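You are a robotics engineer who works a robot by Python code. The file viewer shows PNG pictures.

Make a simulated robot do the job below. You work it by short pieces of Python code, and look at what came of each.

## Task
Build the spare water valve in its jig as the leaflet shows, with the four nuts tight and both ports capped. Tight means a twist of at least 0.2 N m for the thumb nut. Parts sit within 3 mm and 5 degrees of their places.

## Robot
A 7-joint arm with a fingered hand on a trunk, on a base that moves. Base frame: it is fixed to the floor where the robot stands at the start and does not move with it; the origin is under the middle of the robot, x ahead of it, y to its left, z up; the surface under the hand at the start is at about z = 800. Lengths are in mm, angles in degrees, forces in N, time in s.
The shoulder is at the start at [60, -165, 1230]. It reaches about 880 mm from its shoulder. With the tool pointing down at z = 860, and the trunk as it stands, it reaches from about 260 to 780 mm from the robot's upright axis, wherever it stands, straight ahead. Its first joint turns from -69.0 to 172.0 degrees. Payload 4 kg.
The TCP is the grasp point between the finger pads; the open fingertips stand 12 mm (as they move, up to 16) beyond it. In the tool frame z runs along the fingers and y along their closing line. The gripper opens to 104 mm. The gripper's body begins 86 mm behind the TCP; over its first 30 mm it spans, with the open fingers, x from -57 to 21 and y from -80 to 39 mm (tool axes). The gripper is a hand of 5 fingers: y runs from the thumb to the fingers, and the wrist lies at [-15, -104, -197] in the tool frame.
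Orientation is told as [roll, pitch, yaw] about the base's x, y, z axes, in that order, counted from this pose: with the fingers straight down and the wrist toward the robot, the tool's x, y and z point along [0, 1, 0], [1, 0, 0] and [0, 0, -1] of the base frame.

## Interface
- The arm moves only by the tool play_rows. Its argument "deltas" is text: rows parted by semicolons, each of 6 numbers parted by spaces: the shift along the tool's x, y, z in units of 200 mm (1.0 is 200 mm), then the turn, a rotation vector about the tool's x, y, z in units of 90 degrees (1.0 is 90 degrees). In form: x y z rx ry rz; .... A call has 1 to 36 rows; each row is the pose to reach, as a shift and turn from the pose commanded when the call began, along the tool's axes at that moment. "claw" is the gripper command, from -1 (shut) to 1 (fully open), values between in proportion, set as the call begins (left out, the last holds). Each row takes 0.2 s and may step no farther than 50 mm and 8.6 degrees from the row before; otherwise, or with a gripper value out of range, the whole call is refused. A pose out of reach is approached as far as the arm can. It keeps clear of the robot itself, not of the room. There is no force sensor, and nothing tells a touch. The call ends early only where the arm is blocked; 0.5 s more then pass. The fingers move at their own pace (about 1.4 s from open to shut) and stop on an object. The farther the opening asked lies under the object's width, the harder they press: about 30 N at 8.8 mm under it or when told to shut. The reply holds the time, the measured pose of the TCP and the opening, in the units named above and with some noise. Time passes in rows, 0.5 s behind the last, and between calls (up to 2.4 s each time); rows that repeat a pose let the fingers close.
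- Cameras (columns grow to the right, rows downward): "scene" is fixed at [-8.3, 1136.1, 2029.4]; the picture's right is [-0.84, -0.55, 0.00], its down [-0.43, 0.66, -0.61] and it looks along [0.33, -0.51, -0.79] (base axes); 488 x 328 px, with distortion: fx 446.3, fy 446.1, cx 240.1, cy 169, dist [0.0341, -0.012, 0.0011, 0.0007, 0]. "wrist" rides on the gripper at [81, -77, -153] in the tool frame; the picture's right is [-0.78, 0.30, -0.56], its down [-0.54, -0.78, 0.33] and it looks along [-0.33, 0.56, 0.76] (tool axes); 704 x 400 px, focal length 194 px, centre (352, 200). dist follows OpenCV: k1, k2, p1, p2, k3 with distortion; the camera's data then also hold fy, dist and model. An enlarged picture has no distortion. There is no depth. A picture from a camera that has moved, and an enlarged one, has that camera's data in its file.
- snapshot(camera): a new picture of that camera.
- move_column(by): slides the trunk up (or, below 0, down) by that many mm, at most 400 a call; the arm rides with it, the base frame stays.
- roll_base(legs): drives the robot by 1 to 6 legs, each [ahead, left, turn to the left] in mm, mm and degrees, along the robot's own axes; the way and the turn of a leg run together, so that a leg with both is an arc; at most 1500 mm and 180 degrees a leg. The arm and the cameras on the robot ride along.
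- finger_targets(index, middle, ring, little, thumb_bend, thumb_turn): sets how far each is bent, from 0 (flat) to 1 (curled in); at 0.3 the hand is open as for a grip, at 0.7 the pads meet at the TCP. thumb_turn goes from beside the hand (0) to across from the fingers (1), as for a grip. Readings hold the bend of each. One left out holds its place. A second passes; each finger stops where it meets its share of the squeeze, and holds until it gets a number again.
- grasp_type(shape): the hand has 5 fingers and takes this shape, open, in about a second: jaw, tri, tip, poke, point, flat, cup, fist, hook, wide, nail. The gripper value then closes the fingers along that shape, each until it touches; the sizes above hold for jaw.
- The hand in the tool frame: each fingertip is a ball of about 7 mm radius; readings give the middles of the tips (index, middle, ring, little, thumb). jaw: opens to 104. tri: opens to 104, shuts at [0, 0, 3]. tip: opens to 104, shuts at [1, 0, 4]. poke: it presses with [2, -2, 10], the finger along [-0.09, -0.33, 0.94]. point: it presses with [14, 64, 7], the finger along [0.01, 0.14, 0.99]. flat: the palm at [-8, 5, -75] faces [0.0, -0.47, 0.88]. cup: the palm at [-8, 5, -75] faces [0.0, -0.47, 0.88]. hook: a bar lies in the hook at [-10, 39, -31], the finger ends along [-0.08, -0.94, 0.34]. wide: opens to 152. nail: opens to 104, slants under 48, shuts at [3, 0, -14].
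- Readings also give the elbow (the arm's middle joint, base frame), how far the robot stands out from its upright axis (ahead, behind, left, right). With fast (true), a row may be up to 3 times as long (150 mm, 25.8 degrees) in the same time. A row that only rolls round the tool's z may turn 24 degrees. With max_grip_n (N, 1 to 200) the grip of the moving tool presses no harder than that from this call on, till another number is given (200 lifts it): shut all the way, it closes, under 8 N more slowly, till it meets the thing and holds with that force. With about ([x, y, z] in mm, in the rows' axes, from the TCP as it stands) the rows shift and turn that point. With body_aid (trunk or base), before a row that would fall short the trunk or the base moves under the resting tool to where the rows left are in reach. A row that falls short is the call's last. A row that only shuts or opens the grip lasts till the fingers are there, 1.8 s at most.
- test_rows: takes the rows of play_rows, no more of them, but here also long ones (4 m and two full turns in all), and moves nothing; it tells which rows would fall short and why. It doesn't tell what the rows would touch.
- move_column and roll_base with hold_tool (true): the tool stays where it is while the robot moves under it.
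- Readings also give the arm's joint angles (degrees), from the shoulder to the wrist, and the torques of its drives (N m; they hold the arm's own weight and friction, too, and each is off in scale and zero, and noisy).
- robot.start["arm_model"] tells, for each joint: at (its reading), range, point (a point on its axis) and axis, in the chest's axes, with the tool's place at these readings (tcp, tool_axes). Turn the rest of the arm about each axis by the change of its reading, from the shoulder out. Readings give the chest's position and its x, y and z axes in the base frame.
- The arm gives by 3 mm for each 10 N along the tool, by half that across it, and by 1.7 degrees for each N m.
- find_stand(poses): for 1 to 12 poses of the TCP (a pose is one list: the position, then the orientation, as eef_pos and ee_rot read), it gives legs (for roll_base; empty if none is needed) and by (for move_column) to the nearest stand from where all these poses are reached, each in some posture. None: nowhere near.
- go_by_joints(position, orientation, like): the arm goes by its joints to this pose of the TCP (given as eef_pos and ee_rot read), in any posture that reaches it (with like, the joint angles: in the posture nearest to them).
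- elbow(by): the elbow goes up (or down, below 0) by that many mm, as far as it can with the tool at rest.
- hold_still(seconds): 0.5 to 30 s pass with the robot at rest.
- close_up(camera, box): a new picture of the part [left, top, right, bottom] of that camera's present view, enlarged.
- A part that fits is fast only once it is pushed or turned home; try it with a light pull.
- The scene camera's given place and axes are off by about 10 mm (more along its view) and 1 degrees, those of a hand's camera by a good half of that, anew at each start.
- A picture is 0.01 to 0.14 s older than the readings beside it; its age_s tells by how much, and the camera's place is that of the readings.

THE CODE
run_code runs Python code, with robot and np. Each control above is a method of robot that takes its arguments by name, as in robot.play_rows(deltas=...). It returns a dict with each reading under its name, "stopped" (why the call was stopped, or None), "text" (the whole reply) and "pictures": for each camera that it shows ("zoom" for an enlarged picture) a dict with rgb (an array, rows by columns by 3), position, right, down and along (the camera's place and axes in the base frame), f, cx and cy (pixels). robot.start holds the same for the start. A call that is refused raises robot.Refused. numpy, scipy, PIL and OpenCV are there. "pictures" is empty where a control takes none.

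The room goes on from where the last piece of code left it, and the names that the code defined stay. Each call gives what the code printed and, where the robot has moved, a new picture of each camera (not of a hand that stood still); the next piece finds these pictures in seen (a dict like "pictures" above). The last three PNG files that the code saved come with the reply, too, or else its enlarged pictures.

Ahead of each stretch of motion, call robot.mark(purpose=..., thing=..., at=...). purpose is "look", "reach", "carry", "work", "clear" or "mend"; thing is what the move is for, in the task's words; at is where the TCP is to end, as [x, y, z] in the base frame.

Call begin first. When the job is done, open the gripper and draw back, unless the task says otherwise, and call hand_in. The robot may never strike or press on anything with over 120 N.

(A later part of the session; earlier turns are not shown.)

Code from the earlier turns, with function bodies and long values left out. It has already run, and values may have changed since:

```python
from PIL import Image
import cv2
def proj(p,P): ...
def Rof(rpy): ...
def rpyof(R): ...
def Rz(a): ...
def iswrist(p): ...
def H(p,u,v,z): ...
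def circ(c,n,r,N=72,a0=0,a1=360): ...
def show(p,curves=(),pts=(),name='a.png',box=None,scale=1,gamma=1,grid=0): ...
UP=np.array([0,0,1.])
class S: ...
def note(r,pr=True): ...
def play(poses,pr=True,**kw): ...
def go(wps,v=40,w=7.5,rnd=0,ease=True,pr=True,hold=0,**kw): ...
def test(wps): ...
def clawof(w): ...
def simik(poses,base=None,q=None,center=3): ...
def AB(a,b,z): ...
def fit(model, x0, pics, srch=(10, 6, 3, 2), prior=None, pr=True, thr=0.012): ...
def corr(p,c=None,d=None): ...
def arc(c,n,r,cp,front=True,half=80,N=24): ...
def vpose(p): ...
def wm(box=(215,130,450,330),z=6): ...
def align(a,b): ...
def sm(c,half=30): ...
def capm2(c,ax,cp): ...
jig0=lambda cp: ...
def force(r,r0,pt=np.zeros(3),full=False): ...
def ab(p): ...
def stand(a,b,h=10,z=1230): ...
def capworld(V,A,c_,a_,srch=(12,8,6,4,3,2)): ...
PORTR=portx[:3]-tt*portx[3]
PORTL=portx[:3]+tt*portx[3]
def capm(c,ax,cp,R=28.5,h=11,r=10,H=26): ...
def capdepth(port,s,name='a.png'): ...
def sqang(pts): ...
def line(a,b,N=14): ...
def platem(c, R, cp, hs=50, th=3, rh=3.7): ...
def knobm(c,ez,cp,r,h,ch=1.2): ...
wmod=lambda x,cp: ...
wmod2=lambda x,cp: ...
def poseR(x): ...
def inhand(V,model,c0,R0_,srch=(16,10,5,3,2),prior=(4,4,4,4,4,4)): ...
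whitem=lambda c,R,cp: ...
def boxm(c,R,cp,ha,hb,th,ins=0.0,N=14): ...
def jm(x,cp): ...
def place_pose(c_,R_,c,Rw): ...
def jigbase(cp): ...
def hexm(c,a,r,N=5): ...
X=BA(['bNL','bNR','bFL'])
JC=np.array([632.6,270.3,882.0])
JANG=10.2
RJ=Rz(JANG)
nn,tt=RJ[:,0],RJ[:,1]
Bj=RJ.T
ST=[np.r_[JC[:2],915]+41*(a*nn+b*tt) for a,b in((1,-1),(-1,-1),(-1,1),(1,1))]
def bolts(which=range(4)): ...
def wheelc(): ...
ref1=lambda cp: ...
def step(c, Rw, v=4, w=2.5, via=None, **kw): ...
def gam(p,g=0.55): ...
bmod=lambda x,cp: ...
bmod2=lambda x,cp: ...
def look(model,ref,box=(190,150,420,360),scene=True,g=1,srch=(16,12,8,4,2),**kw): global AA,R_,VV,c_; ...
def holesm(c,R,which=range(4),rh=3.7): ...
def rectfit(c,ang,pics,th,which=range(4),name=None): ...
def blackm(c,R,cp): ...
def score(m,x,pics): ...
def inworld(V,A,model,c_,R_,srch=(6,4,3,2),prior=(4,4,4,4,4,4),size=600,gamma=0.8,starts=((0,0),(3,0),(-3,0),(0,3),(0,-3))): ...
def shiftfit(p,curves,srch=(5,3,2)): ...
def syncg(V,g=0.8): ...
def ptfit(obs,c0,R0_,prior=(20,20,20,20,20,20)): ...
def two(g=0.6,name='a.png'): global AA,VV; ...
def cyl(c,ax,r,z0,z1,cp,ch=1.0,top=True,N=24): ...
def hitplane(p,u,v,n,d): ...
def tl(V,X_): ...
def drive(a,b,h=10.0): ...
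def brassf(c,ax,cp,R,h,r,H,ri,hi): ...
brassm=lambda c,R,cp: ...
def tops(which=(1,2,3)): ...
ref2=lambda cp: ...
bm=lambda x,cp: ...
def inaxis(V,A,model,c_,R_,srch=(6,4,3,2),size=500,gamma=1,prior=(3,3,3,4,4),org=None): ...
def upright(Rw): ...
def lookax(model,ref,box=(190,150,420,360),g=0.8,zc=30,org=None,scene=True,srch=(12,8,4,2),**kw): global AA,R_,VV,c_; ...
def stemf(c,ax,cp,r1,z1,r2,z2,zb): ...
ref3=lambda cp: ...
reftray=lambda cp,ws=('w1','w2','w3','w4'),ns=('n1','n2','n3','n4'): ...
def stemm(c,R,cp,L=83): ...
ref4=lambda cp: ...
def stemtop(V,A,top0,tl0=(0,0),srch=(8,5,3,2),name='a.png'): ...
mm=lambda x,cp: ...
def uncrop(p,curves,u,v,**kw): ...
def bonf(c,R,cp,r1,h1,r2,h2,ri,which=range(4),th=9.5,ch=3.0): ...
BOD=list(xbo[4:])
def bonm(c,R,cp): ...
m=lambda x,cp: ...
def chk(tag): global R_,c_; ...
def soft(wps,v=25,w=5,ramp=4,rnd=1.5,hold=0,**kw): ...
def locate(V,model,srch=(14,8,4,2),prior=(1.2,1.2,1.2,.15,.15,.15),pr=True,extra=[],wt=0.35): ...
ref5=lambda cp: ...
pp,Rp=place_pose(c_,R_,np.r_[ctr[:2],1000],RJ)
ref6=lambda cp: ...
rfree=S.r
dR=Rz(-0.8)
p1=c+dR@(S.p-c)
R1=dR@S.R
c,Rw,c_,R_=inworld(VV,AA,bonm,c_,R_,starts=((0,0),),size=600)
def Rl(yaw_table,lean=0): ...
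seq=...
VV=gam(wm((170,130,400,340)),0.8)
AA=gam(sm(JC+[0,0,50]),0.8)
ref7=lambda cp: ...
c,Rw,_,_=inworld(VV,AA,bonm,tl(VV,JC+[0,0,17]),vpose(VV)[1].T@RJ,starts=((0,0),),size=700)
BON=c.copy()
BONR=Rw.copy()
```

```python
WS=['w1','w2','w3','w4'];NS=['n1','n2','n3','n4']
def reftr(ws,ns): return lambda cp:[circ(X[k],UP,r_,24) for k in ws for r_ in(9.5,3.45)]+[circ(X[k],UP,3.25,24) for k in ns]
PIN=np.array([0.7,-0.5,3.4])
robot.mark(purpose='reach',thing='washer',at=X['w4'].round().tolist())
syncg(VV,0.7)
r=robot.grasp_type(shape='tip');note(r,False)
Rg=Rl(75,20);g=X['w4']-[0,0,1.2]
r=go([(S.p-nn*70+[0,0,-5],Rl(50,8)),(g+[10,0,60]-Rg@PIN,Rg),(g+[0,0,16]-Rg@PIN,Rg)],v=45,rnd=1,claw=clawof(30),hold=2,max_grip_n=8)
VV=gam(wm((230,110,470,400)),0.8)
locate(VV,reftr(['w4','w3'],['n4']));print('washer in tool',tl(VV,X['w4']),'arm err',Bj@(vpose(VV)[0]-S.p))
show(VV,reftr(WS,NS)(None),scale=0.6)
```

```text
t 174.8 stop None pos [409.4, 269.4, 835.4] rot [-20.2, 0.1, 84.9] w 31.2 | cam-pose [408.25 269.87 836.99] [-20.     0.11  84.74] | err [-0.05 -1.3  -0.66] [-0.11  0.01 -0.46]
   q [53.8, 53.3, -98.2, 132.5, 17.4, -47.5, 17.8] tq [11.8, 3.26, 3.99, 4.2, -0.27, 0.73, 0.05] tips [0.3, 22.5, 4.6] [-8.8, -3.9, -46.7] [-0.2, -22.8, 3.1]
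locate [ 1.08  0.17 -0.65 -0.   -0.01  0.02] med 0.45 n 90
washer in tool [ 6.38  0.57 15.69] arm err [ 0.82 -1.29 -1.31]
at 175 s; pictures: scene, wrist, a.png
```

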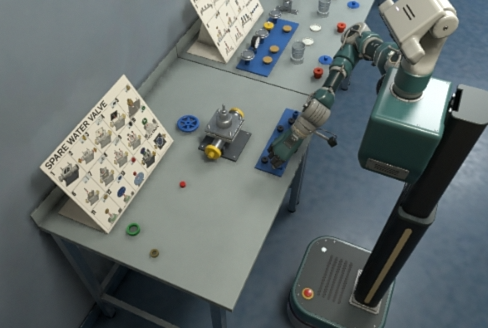

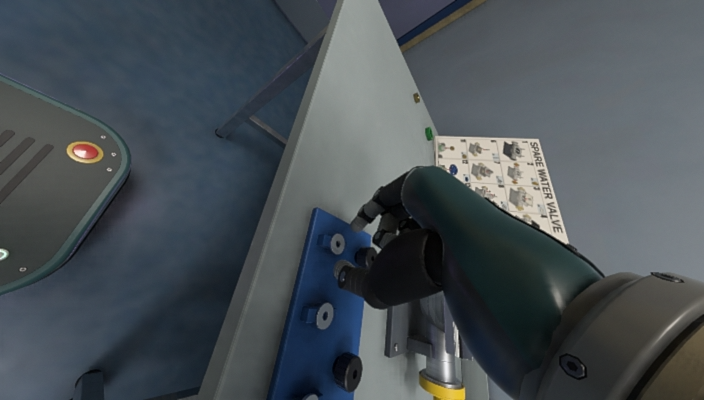

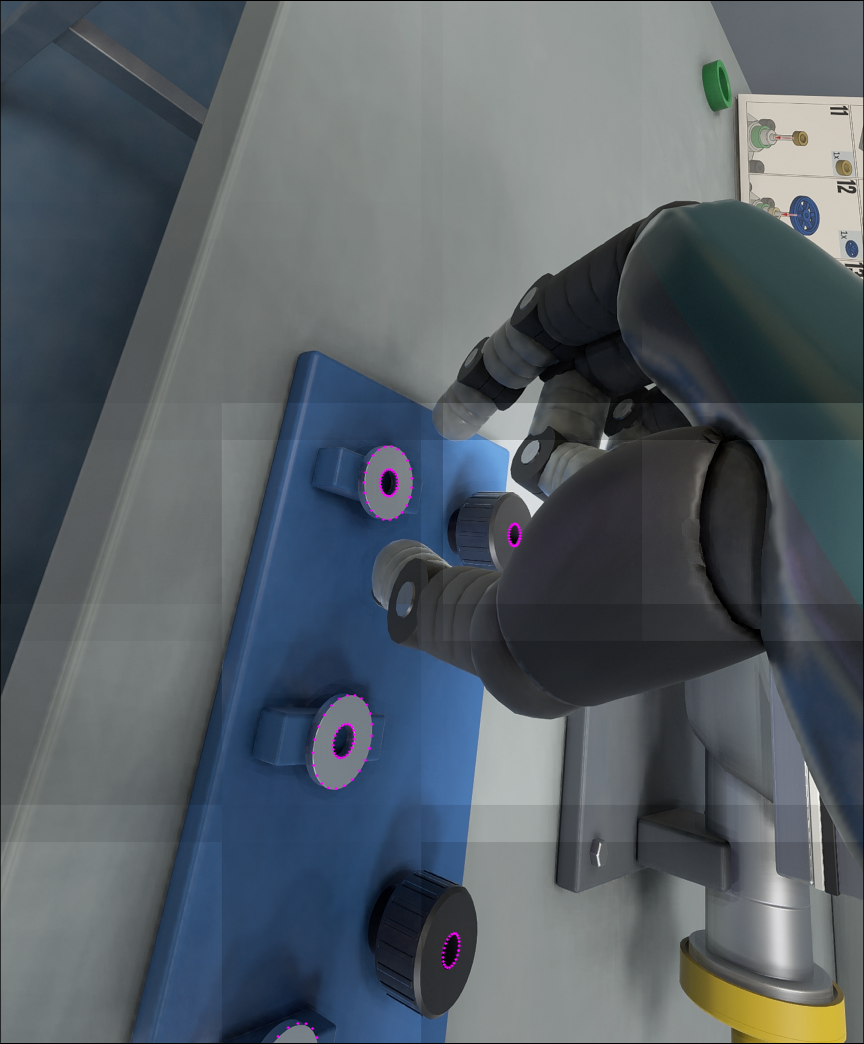

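```python
def washm(c,R,cp): 
    ez=R[:,2];return [arc(c,ez,9.5,cp,False,100,30),arc(c,ez,9.3,cp,True,70,20),circ(c,ez,3.5,30)]
def pickwasher(k,Rg):
    global c_,R_
    g=X[k]-[0,0,1.0]
    go([(g-Rg@PIN,Rg)],v=8,hold=1,pr=False)
    r=play([(S.p,S.R)]*4,claw=-1,max_grip_n=8)
    robot.mark(purpose='carry',thing='washer',at=tgt.round().tolist())
    r=go([(S.p+20*UP,None)],v=10,ease=False)
    V=gam(wm((290,195,410,295)),0.8)
    c_,R_=inhand(V,washm,PIN+Rg.T@UP,Rg.T,prior=(2,2,1,8,8,.01));print('in hand',c_,'tilt',np.degrees(S.R@R_[:,2])[:2])
    Image.fromarray(cv2.resize(inhand.im,(400,400))).save('a.png')
syncg(VV,0.7);tgt=ST[2]
pickwasher('w4',Rg)
```

```text
t 178.3 stop None pos [410.0, 271.4, 825.1] rot [-20.2, 0.0, 85.4] w 10.5 | cam-pose [408.72 271.84 824.35] [-20.2    0.02  85.3 ] | err [0.42 0.67 2.51] [-0.04 -0.2   0.1 ]
   q [52.4, 52.6, -98.4, 130.8, 16.0, -46.1, 17.5] tq [10.37, 1.83, 3.03, 3.44, -0.1, 0.82, 0.09] tips [2.1, 6.1, 1.6] [-7.6, -3.2, -55.9] [-0.7, -9.8, 2.1]
t 179.2 stop None pos [406.6, 273.0, 841.9] rot [-20.2, 0.0, 85.5] w 8.1 | cam-pose [407.29 271.96 841.64] [-20.06   0.02  85.26] | err [-1.01  0.79 -0.21] [-0.03 -0.06  0.06]
   q [54.1, 53.4, -97.8, 133.5, 18.3, -48.0, 17.1] tq [11.23, 2.91, 3.81, 3.88, -0.31, 0.79, 0.04] tips [2.1, 6.1, 1.6] [-7.8, -2.5, -56.8] [-0.8, -7.8, 1.8]
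fit [  0.68   0.58   2.26  -0.5  -11.78   0.  ] med 0.36 n 26
in hand [0.68 0.58 2.26] tilt [-11.7    0.49]
at 179 s; pictures: scene, wrist, a.png
```

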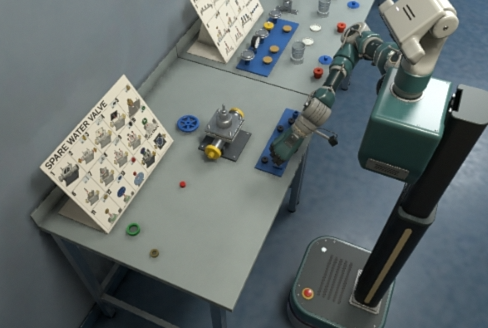

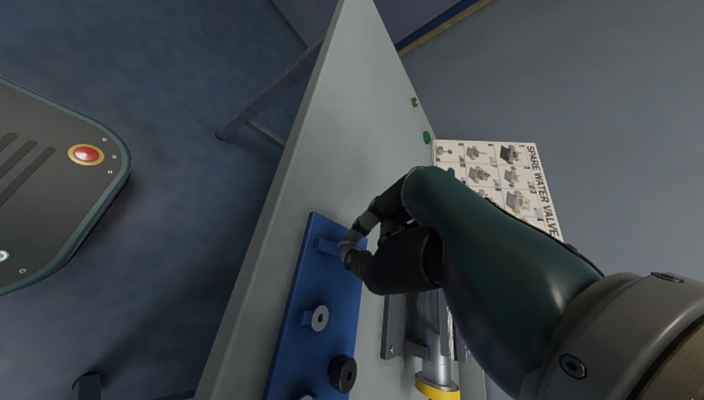

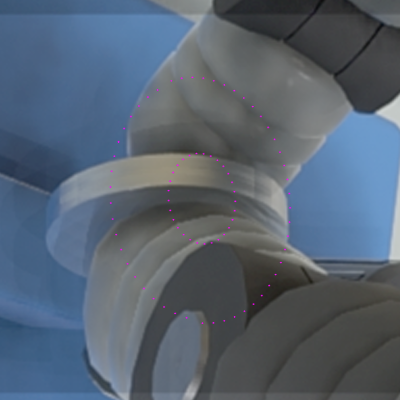

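```python
robot.mark(purpose='mend',thing='washer',at=AB(540,330,815).round().tolist())
Rd=Rof([0,33,45]);pd=AB(540,330,800.3+14.5)
simik([(pd+[0,0,40],Rd),(pd,Rd)]);test([(pd+[0,0,40]-Rd@PIN,Rd),(pd-Rd@PIN,Rd)])
show(gam(wm((290,195,410,295)),0.8))
show(sm(S.p),name='b.png',scale=1.5)
```

```text
[473. 420. 855.] [-0. 33. 45.] [ 65.  10. -85.  85.  64. -85.  39.] 0.0 0.0
[473. 420. 815.] [-0. 33. 45.] [ 63.   9. -88.  81.  62. -80.  38.] 0.0 0.0
every row is in reach
at 179 s; pictures: scene, wrist, a.png, b.png
```

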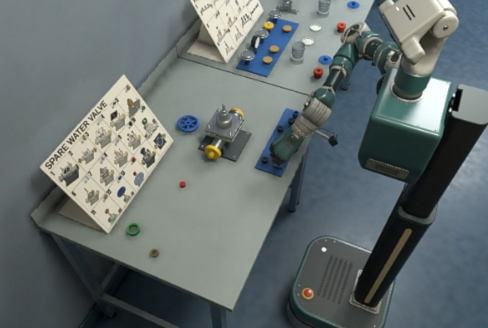

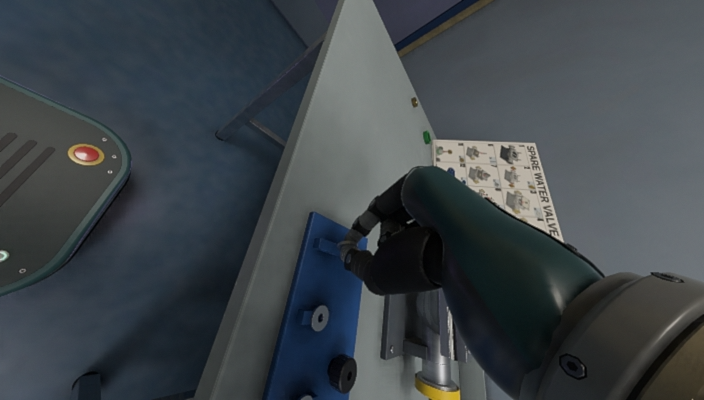

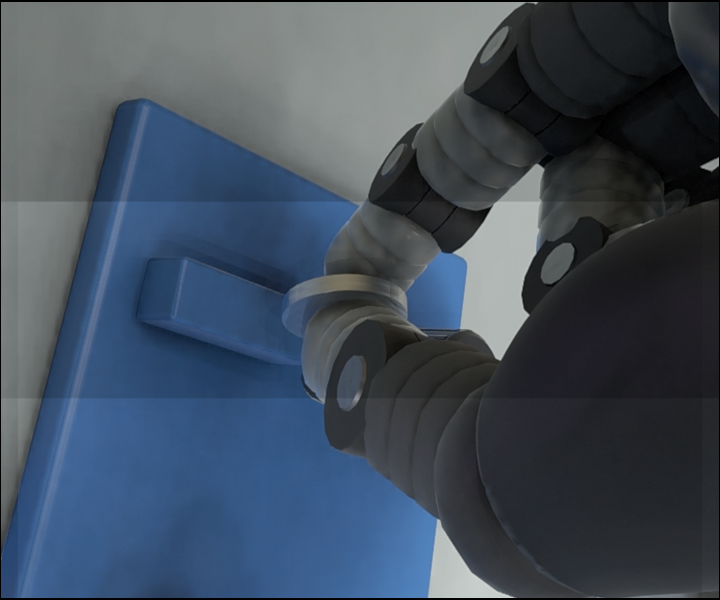

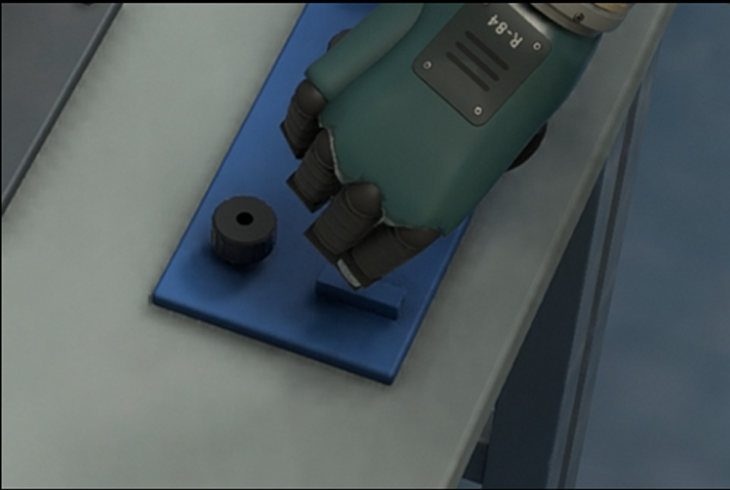

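```python
rfree=S.r
r=go([(S.p+[10,40,20],Rl(65,12)),(pd+[0,0,30]-Rd@PIN,Rd),(pd+[0,0,1]-Rd@PIN,Rd)],v=30,rnd=1,hold=1)
r=play([(S.p,S.R)]*2,claw=clawof(30))
Rg=Rl(45)
r=go([(pd+[0,0,35],Rg)],v=20)
VV=gam(wm((250,150,450,350)),0.8);AA=sm(pd)
show(VV,scale=0.6);show(AA,name='b.png',scale=1.5)
```

```text
t 182.1 stop None pos [475.7, 419.4, 819.7] rot [-0.1, 32.8, 45.2] w 2.3 | cam-pose [474.15 419.94 820.09] [ 0.07 32.79 45.05] | err [-0.98 -1.58  1.72] [ 0.19 -0.11  0.01]
   q [62.4, 8.8, -86.3, 82.1, 60.2, -82.3, 38.5] tq [18.44, -2.03, 5.01, 2.8, -0.16, 0.33, 0.08] tips [0.9, 4.0, 3.6] [-8.2, -2.6, -59.2] [-2.2, -7.7, 3.2]
t 183.9 stop None pos [475.9, 418.4, 820.8] rot [-0.1, 32.8, 45.2] w 29.9 | cam-pose [475.36 419.82 821.57] [ 0.   32.77 44.96] | err [ 0.23 -1.7   3.19] [ 0.17 -0.17 -0.04]
   q [62.5, 8.8, -86.3, 82.2, 60.3, -82.3, 38.4] tq [18.02, -2.31, 4.51, 1.88, -0.24, 0.47, 0.03] tips [-0.5, 19.7, 2.0] [-9.2, -4.0, -47.5] [0.3, -22.4, 2.6]
t 185.8 stop None pos [473.5, 421.4, 852.1] rot [-0.2, -0.2, 55.5] w 30.8 | cam-pose [473.15 421.89 851.55] [-0.05 -0.13 55.29] | err [0.13 1.48 1.75] [ 0.08 -0.12  0.09]
   q [57.4, 25.7, -86.8, 109.7, 33.4, -61.0, 44.3] tq [15.89, -0.62, 5.41, 3.33, -0.39, 0.82, 0.06] tips [-0.3, 22.7, 3.8] [-8.8, -4.2, -48.0] [0.3, -22.4, 2.6]
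at 186 s; pictures: scene, wrist, a.png, b.png
```

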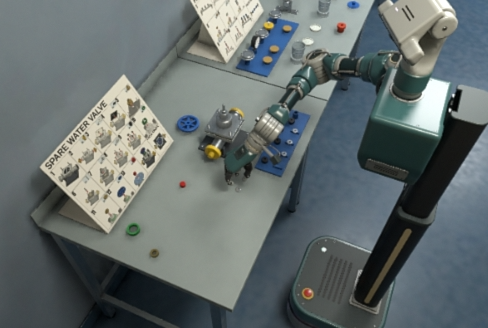

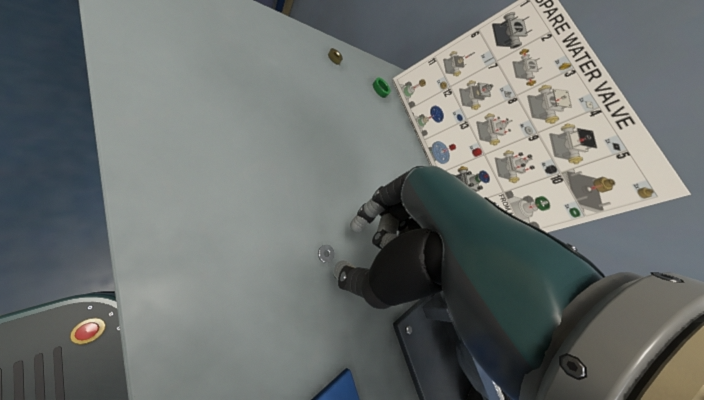

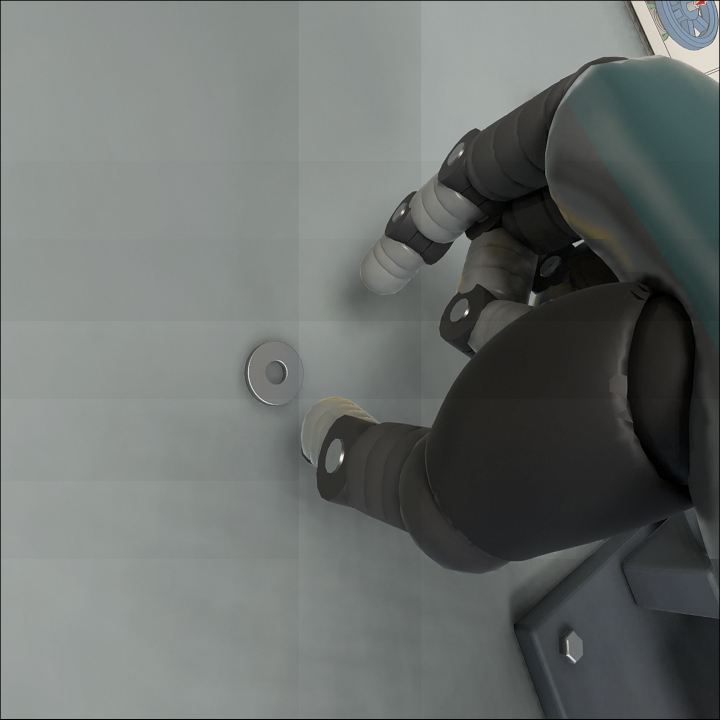

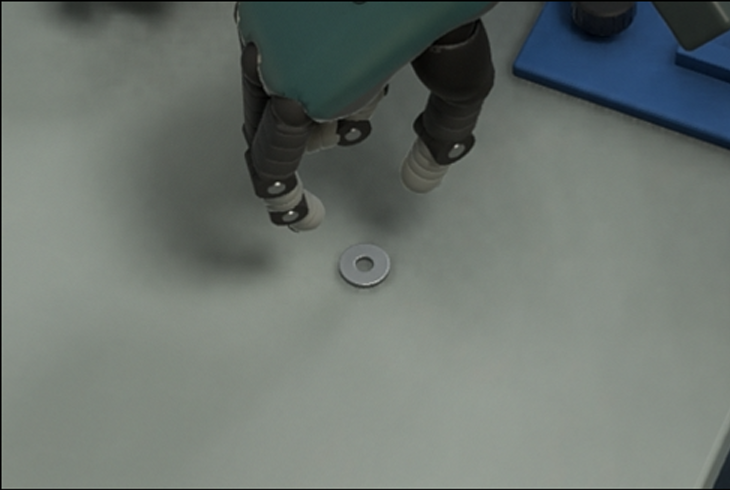

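```python
m=lambda x,cp:washm(np.r_[x[:2],803.3],np.eye(3),cp)
xw_=fit(m,H(AA,365/1.5,264/1.5,803.3)[:2],[AA],srch=(4,3,2));WP=np.r_[xw_,803.3]
r=robot.grasp_type(shape='nail');note(r,False)
NP=np.array([2.0,-0.8,-6.3])
Rg=Rl(45)
r=go([(np.r_[WP[:2],800.3+14]-Rg@NP,Rg)],v=12,claw=clawof(29),max_grip_n=5,hold=5)
VV=gam(wm((290,195,410,315)),0.8)
m=lambda x,cp:washm(x,np.eye(3),cp)
x=fit(m,WP,[VV],srch=(16,10,5,3,2),prior=[3,3,1]);wt=S.mR.T@(x-S.mp);print(wt,S.mR.T@(WP-S.mp),S.mR.T@(WP-S.r['eef_pos']))
show(VV,m(x,corr(VV)['position']))
```

```text
fit [473.28 420.8 ] med 0.17 n 73
t 189.0 stop None pos [473.6, 421.5, 806.9] rot [-0.3, -0.2, 55.4] w 28.4 | cam-pose [473.69 422.87 807.79] [-0.02 -0.05 55.14] | err [-1.69  2.56 -0.21] [ 0.03 -0.04 -0.06]
   q [53.1, 24.6, -88.2, 104.5, 29.1, -56.4, 43.7] tq [16.09, -0.62, 4.99, 3.56, -0.31, 0.75, 0.02] tips [2.2, 21.3, -14.1] [-9.1, -3.3, -46.9] [3.1, -21.5, -15.0]
fit [472.13 420.2  804.25] med 0.2 n 59
[-0.25 -3.09  3.54] [-0.85 -1.94  4.49] [-0.14 -0.76  3.6 ]
at 189 s; pictures: scene, wrist, a.png
```

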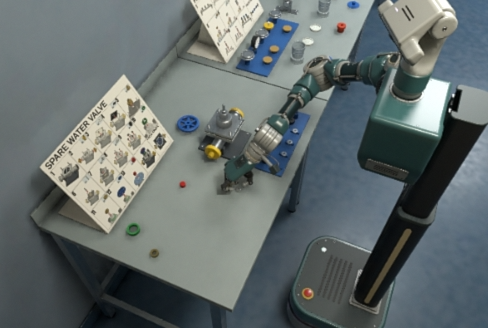

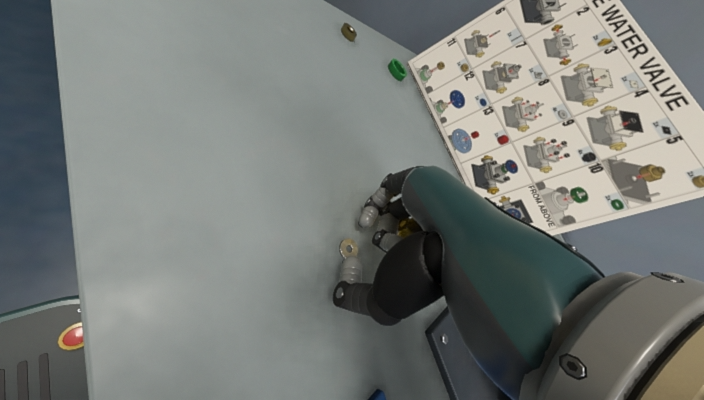

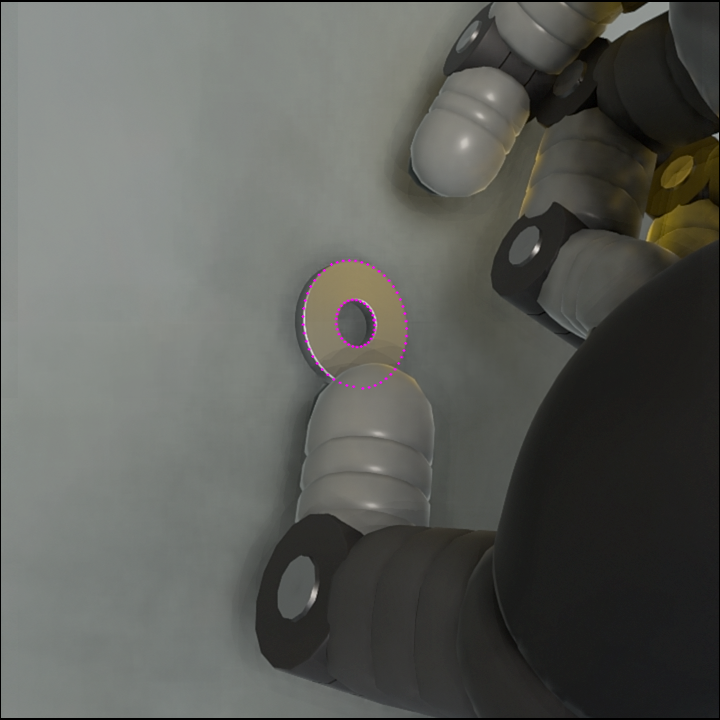

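```python
rfree=S.r
wt=np.array([-0.4,-2.8,3.9])
d=S.mR@(wt-np.array([2.7,-0.3,-9.8]))
go([(S.p+[d[0],d[1],-6],None),(S.p+d,None)],v=5,hold=1);print('F',force(S.r,rfree))
def nailchk(c0,name='a.png',srch=(16,10,5,3,2)):
    global c_,R_
    V=gam(wm((300,195,420,300)),0.8)
    c_,R_=inhand(V,washm,c0,S.R.T,prior=(2,2,1.5,8,8,.01),srch=srch);print('in hand',c_,'tilt',np.degrees(S.R@R_[:,2])[:2])
    return cv2.resize(inhand.im,(500,500))
i0=nailchk([2.7,-0.3,-9.5])
r=play([(S.p,S.R)]*7,claw=-1,max_grip_n=5);i1=nailchk(c_)
Image.fromarray(np.hstack([i0,i1])).save('a.png')
```

```text
t 190.3 stop None pos [477.1, 416.3, 795.3] rot [-0.3, -0.1, 55.4] w 28.4 | cam-pose [476.51 417.89 794.54] [-0.14 -0.11 55.29] | err [-0.    1.39  0.24] [ 0.01 -0.18  0.09]
   q [52.9, 25.1, -89.5, 103.2, 28.3, -54.2, 44.1] tq [15.6, -1.47, 4.89, 3.69, -0.4, 0.79, 0.02] tips [2.2, 21.3, -14.1] [-9.1, -3.3, -46.9] [3.1, -21.5, -15.0]
F [ 0.2   0.69 -0.54]
fit [ 3.83  0.21 -8.49 -0.53 -0.68 -0.  ] med 0.13 n 66
in hand [ 3.83  0.21 -8.49] tilt [-0.86 -0.05]
t 192.9 stop None pos [477.0, 416.5, 795.7] rot [-0.3, -0.2, 55.4] w 11.9 | cam-pose [476.37 418.02 795.01] [-0.14 -0.16 55.29] | err [-0.13  1.52  0.71] [ 0.05 -0.2   0.09]
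   q [52.9, 25.1, -89.5, 103.2, 28.3, -54.2, 44.1] tq [15.62, -0.87, 4.71, 3.61, -0.27, 0.68, 0.03] tips [3.1, 12.6, -12.8] [-9.6, -2.7, -57.4] [2.7, -15.4, -15.5]
fit [ 3.79 -1.05 -7.8   0.39 -0.96  0.  ] med 0.12 n 51
in hand [ 3.79 -1.05 -7.8 ] tilt [-0.57  0.87]
at 193 s; pictures: scene, wrist, a.png
```

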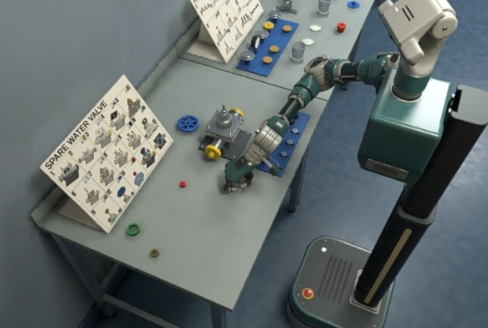

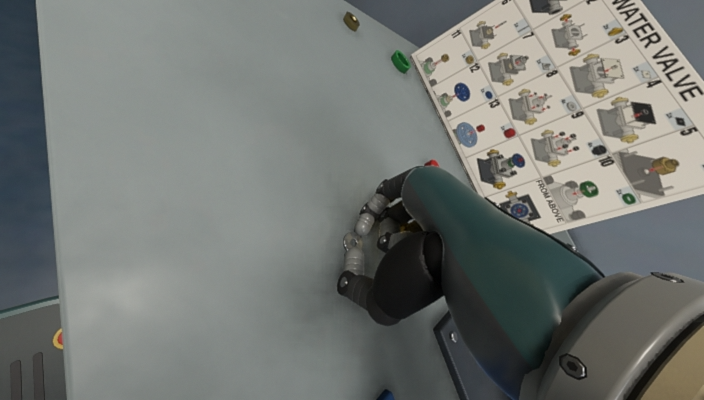

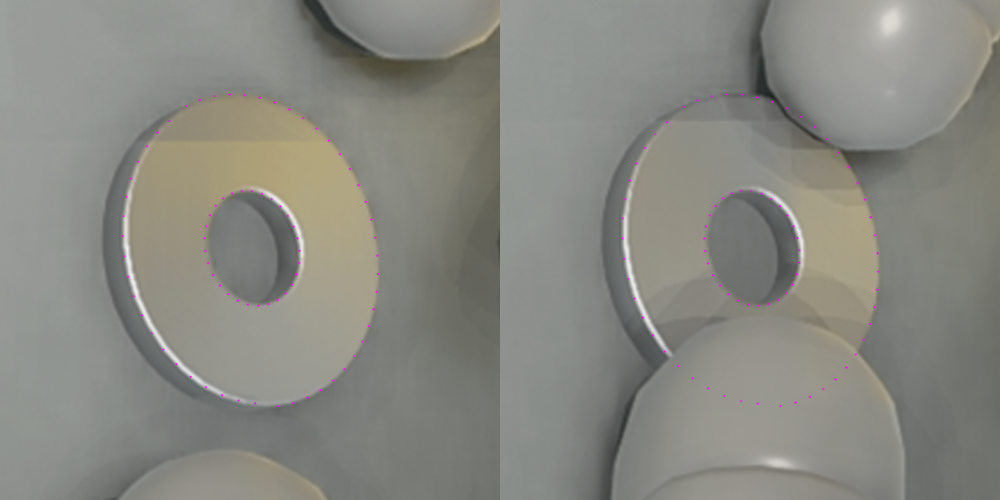

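```python
r=go([(S.p+16*UP,None)],v=8,ease=False);i1=nailchk(c_,srch=(10,5,3,2))
show(sm(S.p),name='b.png',scale=1.5);Image.fromarray(i1).save('a.png')
```

```text
t 193.7 stop None pos [474.4, 418.0, 812.4] rot [-0.3, -0.2, 55.4] w 11.8 | cam-pose [474.43 418.37 812.33] [-0.05 -0.04 55.23] | err [-2.08  1.87  2.03] [ 0.01 -0.07  0.03]
   q [54.1, 25.5, -88.6, 105.5, 29.7, -56.4, 44.1] tq [16.17, -0.62, 5.08, 3.27, -0.24, 0.71, -0.01] tips [3.1, 12.6, -12.8] [-9.6, -2.7, -57.4] [2.7, -15.4, -15.5]
fit [ 3.34 -0.64 -7.23  2.    1.09  0.  ] med 0.25 n 52
in hand [ 3.34 -0.64 -7.23] tilt [2.04 1.02]
at 194 s; pictures: scene, wrist, b.png, a.png
```

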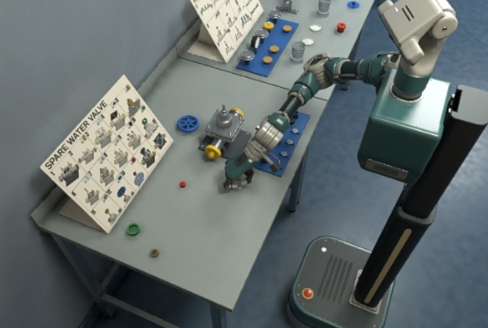

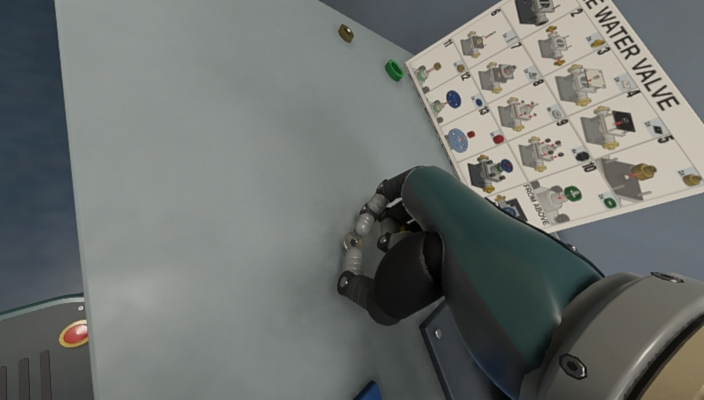

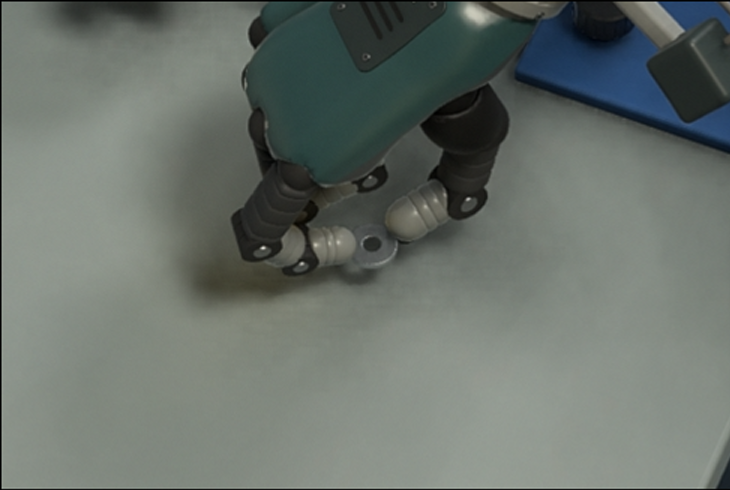

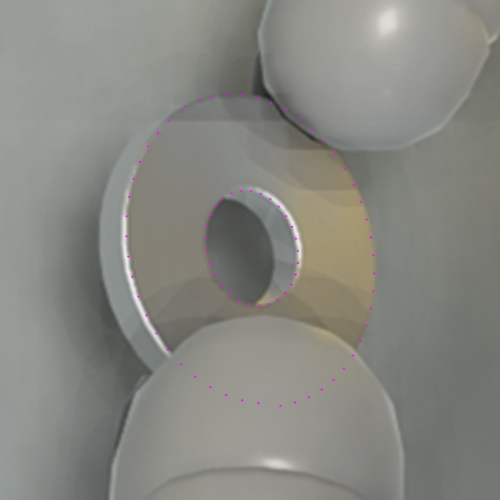

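```python
HANDPOLY=np.array([(343,196),(372,176),(415,161),(442,165),(500,198),(610,266),(710,272),(710,410),(515,410),(450,325),(385,330),(328,314),(328,255),(338,228)],float)
from matplotlib.path import Path as MPath
def inpoly(uv): return np.array([cv2.pointPolygonTest(HANDPOLY.astype(np.float32),(float(u),float(v)),False)>=0 for u,v in uv])
EXTRA=[]  # (centre xy, r, z0, z1)
def solid(Q):
    L=(Q-JC)@Bj.T;z=Q[...,2];r=np.hypot(*np.moveaxis(Q[...,:2]-BON[:2],-1,0))
    s=(np.abs(L[...,0])<51)&(np.abs(L[...,1])<51)&(z>870)&(z<898)
    s|=(r<25.5)&(z>880)&(z<930)|(r<13)&(z>900)&(z<953)|(r<4.5)&(z>900)&(z<989)
    rp=np.hypot(L[...,0],z-850.2);s|=(rp<19.5)&(np.abs(L[...,1])<92)|(rp<27)&(np.abs(L[...,1])>94)&(np.abs(L[...,1])<104)
    for c,rr,z0,z1 in EXTRA: s|=(np.hypot(Q[...,0]-c[0],Q[...,1]-c[1])<rr)&(z>z0)&(z<z1)
    return s
def vis(curves,V):
    q=corr(V);cp=q['position'];out=[]
    for c in curves:
        d=cp-c;d/=np.linalg.norm(d,axis=1)[:,None];Q=c[:,None]+np.arange(3,170,2.)[None,:,None]*d[:,None]
        ok=~solid(Q).any(1)
        if iswrist(V):
            uv=proj(q,c);uv=(uv-[q['cx'],q['cy']])/q['f']*194.3+[352,200];ok&=~inpoly(uv)&((c-cp)@q['along']>10)
        i=0
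        while i<len(c):
            if ok[i]:
                j=i
                while j<len(c) and ok[j]: j+=1
                if j-i>=3: out.append(c[i:j])
                i=j
            else: i+=1
    return out
FREE=[0,1,2,3]
def jigall(cp):
    ez=UP;r1,h1,r2,h2,ri=BOD;c=BON
    return bolts()+wheelc()+capm2(PORTL-tt*9,tt,cp)+capm2(PORTR+tt*9,-tt,cp)+tops(FREE)+boxm(c,BONR,cp,52,52,0,N=18)+[arc(c+ez*h1,ez,r1-3,cp,True,110,30),circ(c+ez*h2,ez,r2-1.5,30)]
def loc(V,model=jigall,**kw):
    cv=vis(model(corr(V)['position']),V);locate(V,lambda cp:cv,**kw);return cv
robot.mark(purpose='carry',thing='washer',at=ST[0].round().tolist())
S.p=S.p+0.7*(S.mp-S.p)
Rp=Rl(60);c_=np.array([3.5,-0.8,-7.6]);pp=ST[0]+[0,0,7]-Rp@c_
r=soft([(np.r_[S.p[:2]+[45,-45],985],None),(np.r_[JC[:2],1012],Rp),(pp+[0,0,85],Rp),(pp,Rp)],v=40,ramp=2,rnd=1,hold=2)
def wlook(tg,size=500):
    global c_,R_,VV,AA
    VV=gam(wm((190,110,430,350)),0.8);AA=gam(sm(tg),0.8)
    cv=loc(VV);show(VV,cv+[circ(tg,UP,1.85,16)],name='b.png',scale=0.6)
    cw,Rw_=inhand(VV,washm,c_,R_,srch=(10,5,3,2),prior=(2,2,1.0,5,5,.01))
    p,R=vpose(VV);print('wrist only',Bj@(p+R@cw-tg),np.degrees(Bj@R@Rw_[:,2])[:2],cw)
    c,Rw,c_,R_=inaxis(VV,AA,washm,cw,Rw_,org=tg,srch=(4,3,2),prior=(1.5,1.5,1.5,3,3),size=size)
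    print('arm err',Bj@(p-S.p));return c
R_=Rg.T
c=wlook(ST[0])
```

```text
Traceback (most recent call last):
  File "code111", line 3, in <module>
    from matplotlib.path import Path as MPath
ModuleNotFoundError: No module named 'matplotlib'
at 194 s; pictures: none, as the robot has not moved
```

```python
def inpoly(uv): return np.array([cv2.pointPolygonTest(HANDPOLY.astype(np.float32),(float(u),float(v)),False)>=0 for u,v in uv])
EXTRA=[]
def solid(Q):
    L=(Q-JC)@Bj.T;z=Q[...,2];r=np.hypot(*np.moveaxis(Q[...,:2]-BON[:2],-1,0))
    s=(np.abs(L[...,0])<51)&(np.abs(L[...,1])<51)&(z>870)&(z<898)
    s|=(r<25.5)&(z>880)&(z<930)|(r<13)&(z>900)&(z<953)|(r<4.5)&(z>900)&(z<989)
    rp=np.hypot(L[...,0],z-850.2);s|=(rp<19.5)&(np.abs(L[...,1])<92)|(rp<27)&(np.abs(L[...,1])>94)&(np.abs(L[...,1])<104)
    for c,rr,z0,z1 in EXTRA: s|=(np.hypot(Q[...,0]-c[0],Q[...,1]-c[1])<rr)&(z>z0)&(z<z1)
    return s
def vis(curves,V):
    q=corr(V);cp=q['position'];out=[]
    for c in curves:
        d=cp-c;d/=np.linalg.norm(d,axis=1)[:,None];Q=c[:,None]+np.arange(3,170,2.)[None,:,None]*d[:,None]
        ok=~solid(Q).any(1)
        if iswrist(V):
            uv=proj(q,c);uv=(uv-[q['cx'],q['cy']])/q['f']*194.3+[352,200];ok&=~inpoly(uv)&((c-cp)@q['along']>10)
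        i=0
        while i<len(c):
            if ok[i]:
                j=i
                while j<len(c) and ok[j]: j+=1
                if j-i>=3: out.append(c[i:j])
                i=j
            else: i+=1
    return out
FREE=[0,1,2,3]
def jigall(cp):
    ez=UP;r1,h1,r2,h2,ri=BOD;c=BON
    return bolts()+wheelc()+capm2(PORTL-tt*9,tt,cp)+capm2(PORTR+tt*9,-tt,cp)+tops(FREE)+boxm(c,BONR,cp,52,52,0,N=18)+[arc(c+ez*h1,ez,r1-3,cp,True,110,30),circ(c+ez*h2,ez,r2-1.5,30)]
def loc(V,model=jigall,**kw):
    cv=vis(model(corr(V)['position']),V);locate(V,lambda cp:cv,**kw);return cv
robot.mark(purpose='carry',thing='washer',at=ST[0].round().tolist())
S.p=S.p+0.7*(S.mp-S.p)
Rp=Rl(60);c_=np.array([3.5,-0.8,-7.6]);pp=ST[0]+[0,0,7]-Rp@c_
r=soft([(np.r_[S.p[:2]+[45,-45],985],None),(np.r_[JC[:2],1014],Rp),(np.r_[pp[:2],1008],Rp),(pp,Rp)],v=40,ramp=2,rnd=0.7,hold=2)
def wlook(tg,size=500):
    global c_,R_,VV,AA
    VV=gam(wm((190,110,430,350)),0.8);AA=gam(sm(tg),0.8)
    cv=loc(VV);show(VV,cv+[circ(tg,UP,1.85,16)],name='b.png',scale=0.6)
    cw,Rw_=inhand(VV,washm,c_,R_,srch=(10,5,3,2),prior=(2,2,1.0,5,5,.01))
    p,R=vpose(VV);print('wrist only',Bj@(p+R@cw-tg),np.degrees(Bj@R@Rw_[:,2])[:2],cw)
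    c,Rw,c_,R_=inaxis(VV,AA,washm,cw,Rw_,org=tg,srch=(4,3,2),prior=(1.5,1.5,1.5,3,3),size=size)
    print('arm err',Bj@(p-S.p));return c
R_=Rg.T
c=wlook(ST[0])
```

```text
t 197.4 stop None pos [685.7, 235.1, 915.3] rot [-0.1, -0.1, 70.4] w 11.0 | cam-pose [685.83 236.9  916.96] [ 0.01 -0.21 70.23] | err [2.05 0.12 2.56] [ 0.2  -0.06  0.03]
   q [66.9, 41.6, -72.9, 78.8, 91.4, -54.9, -32.0] tq [19.62, 2.43, 5.75, 1.67, 0.14, 0.88, 0.05] tips [3.0, 11.1, -13.7] [-9.6, -2.7, -57.4] [2.1, -16.1, -13.8]
locate [ 0.33 -0.92 -1.04 -0.05  0.    0.05] med 0.31 n 207
fit [ 2.77 -1.48 -6.35 -3.7   0.67 -0.  ] med 0.21 n 56
wrist only [ 2.49 -2.18  7.26] [-1.34 -3.68] [ 2.77 -1.48 -6.35]
fit [682.88 235.43 922.53  -0.07   0.13] med 0.19 n 90
obj (n,t,z) [ 2.31 -2.22  7.53] tilt [-1.21 -3.62] in hand [ 2.91 -1.6  -6.62]
arm err [ 2.2  -1.21  1.52]
at 197 s; pictures: scene, wrist, b.png, a.png
```

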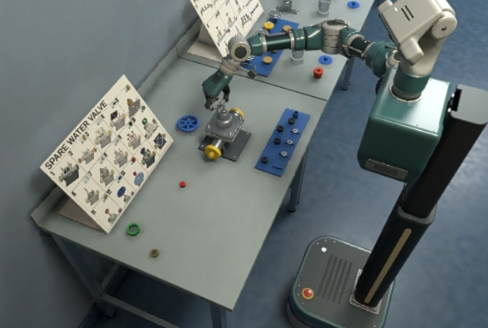

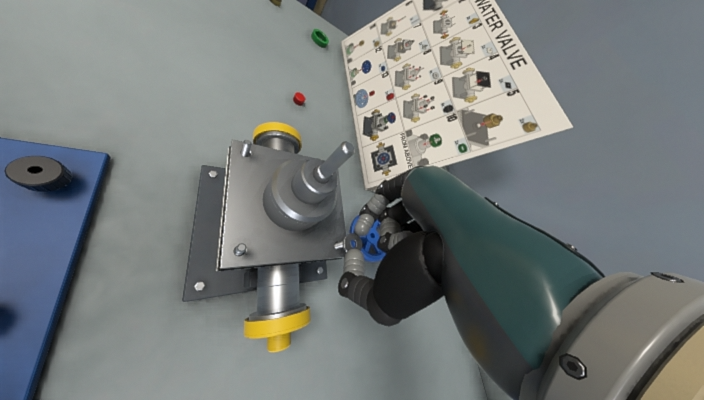

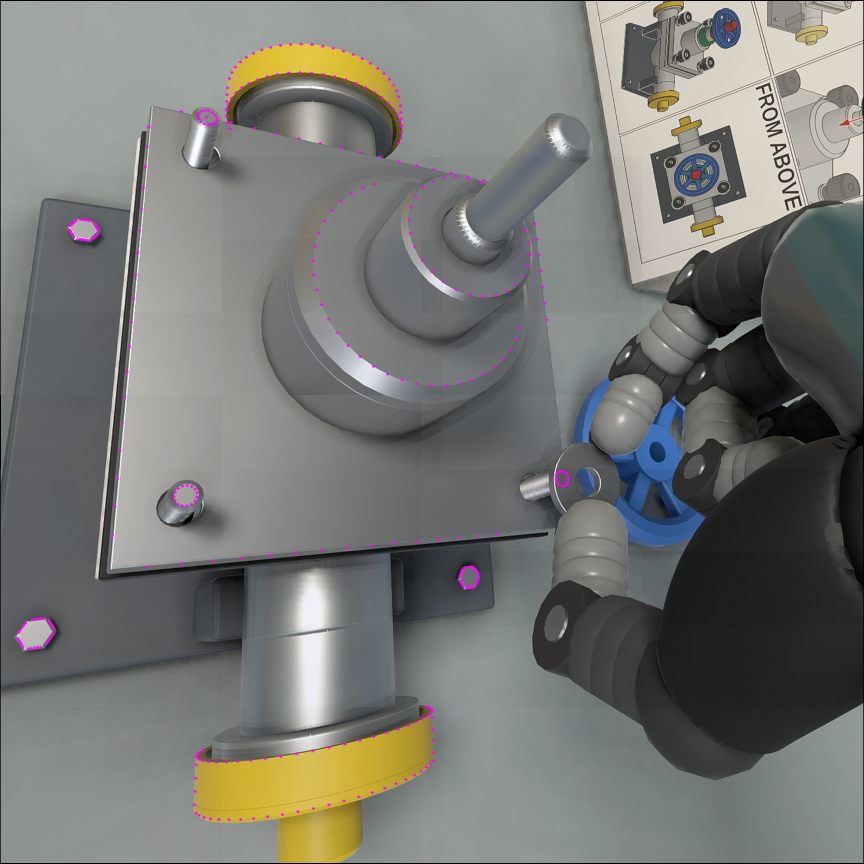

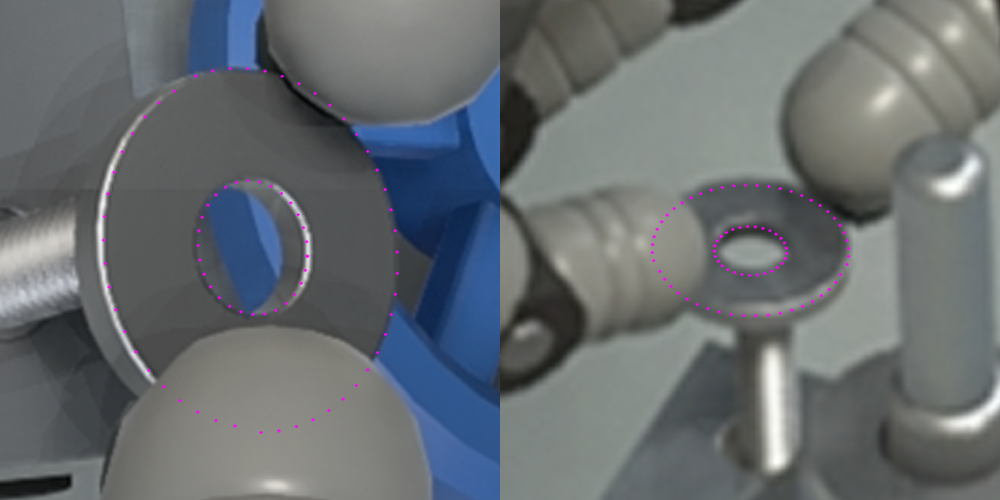

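```python
import inspect
print(S.p, rpyof(S.R))
print(S.r['text'])
```

```text
[683.78 236.78 914.4 ] [ 0.   0.  70.2]
time_s: 197.4
eef_pos: [685.7, 235.1, 915.3]
ee_rot: [-0.1, -0.1, 70.4]
gripper_width: 11.0
shape: nail
bend: [0.74, 1.0, 1.0, 1.0, 0.5, 1.0]
fingertips: [[3.0, 11.1, -13.7], [-9.6, -2.7, -57.4], [-24.8, -4.0, -63.8], [-35.9, -7.3, -68.6], [2.1, -16.1, -13.8]]
joint angles: [66.9, 41.6, -72.9, 78.8, 91.4, -54.9, -32.0]
joint torques: [19.62, 2.43, 5.75, 1.67, 0.14, 0.88, 0.05]
elbow: [419.2, -76.8, 1129.5]
joints allow a turn about the tool's z of: [200.0, -80.0]
trunk travel left (down, up): [-727.0, 183.0]
robot x, y, heading: [48.9, 244.6, 9.9]
stands out: [688.0, 240.0, 240.0, 455.0]
chest position: [56.8, 239.1, 1232.0]
chest axes: [[0.9853, 0.1705, -0.003], [-0.1705, 0.9853, 0.0026], [0.0034, -0.0021, 1.0]]
at 197 s; pictures: none, as the robot has not moved
```

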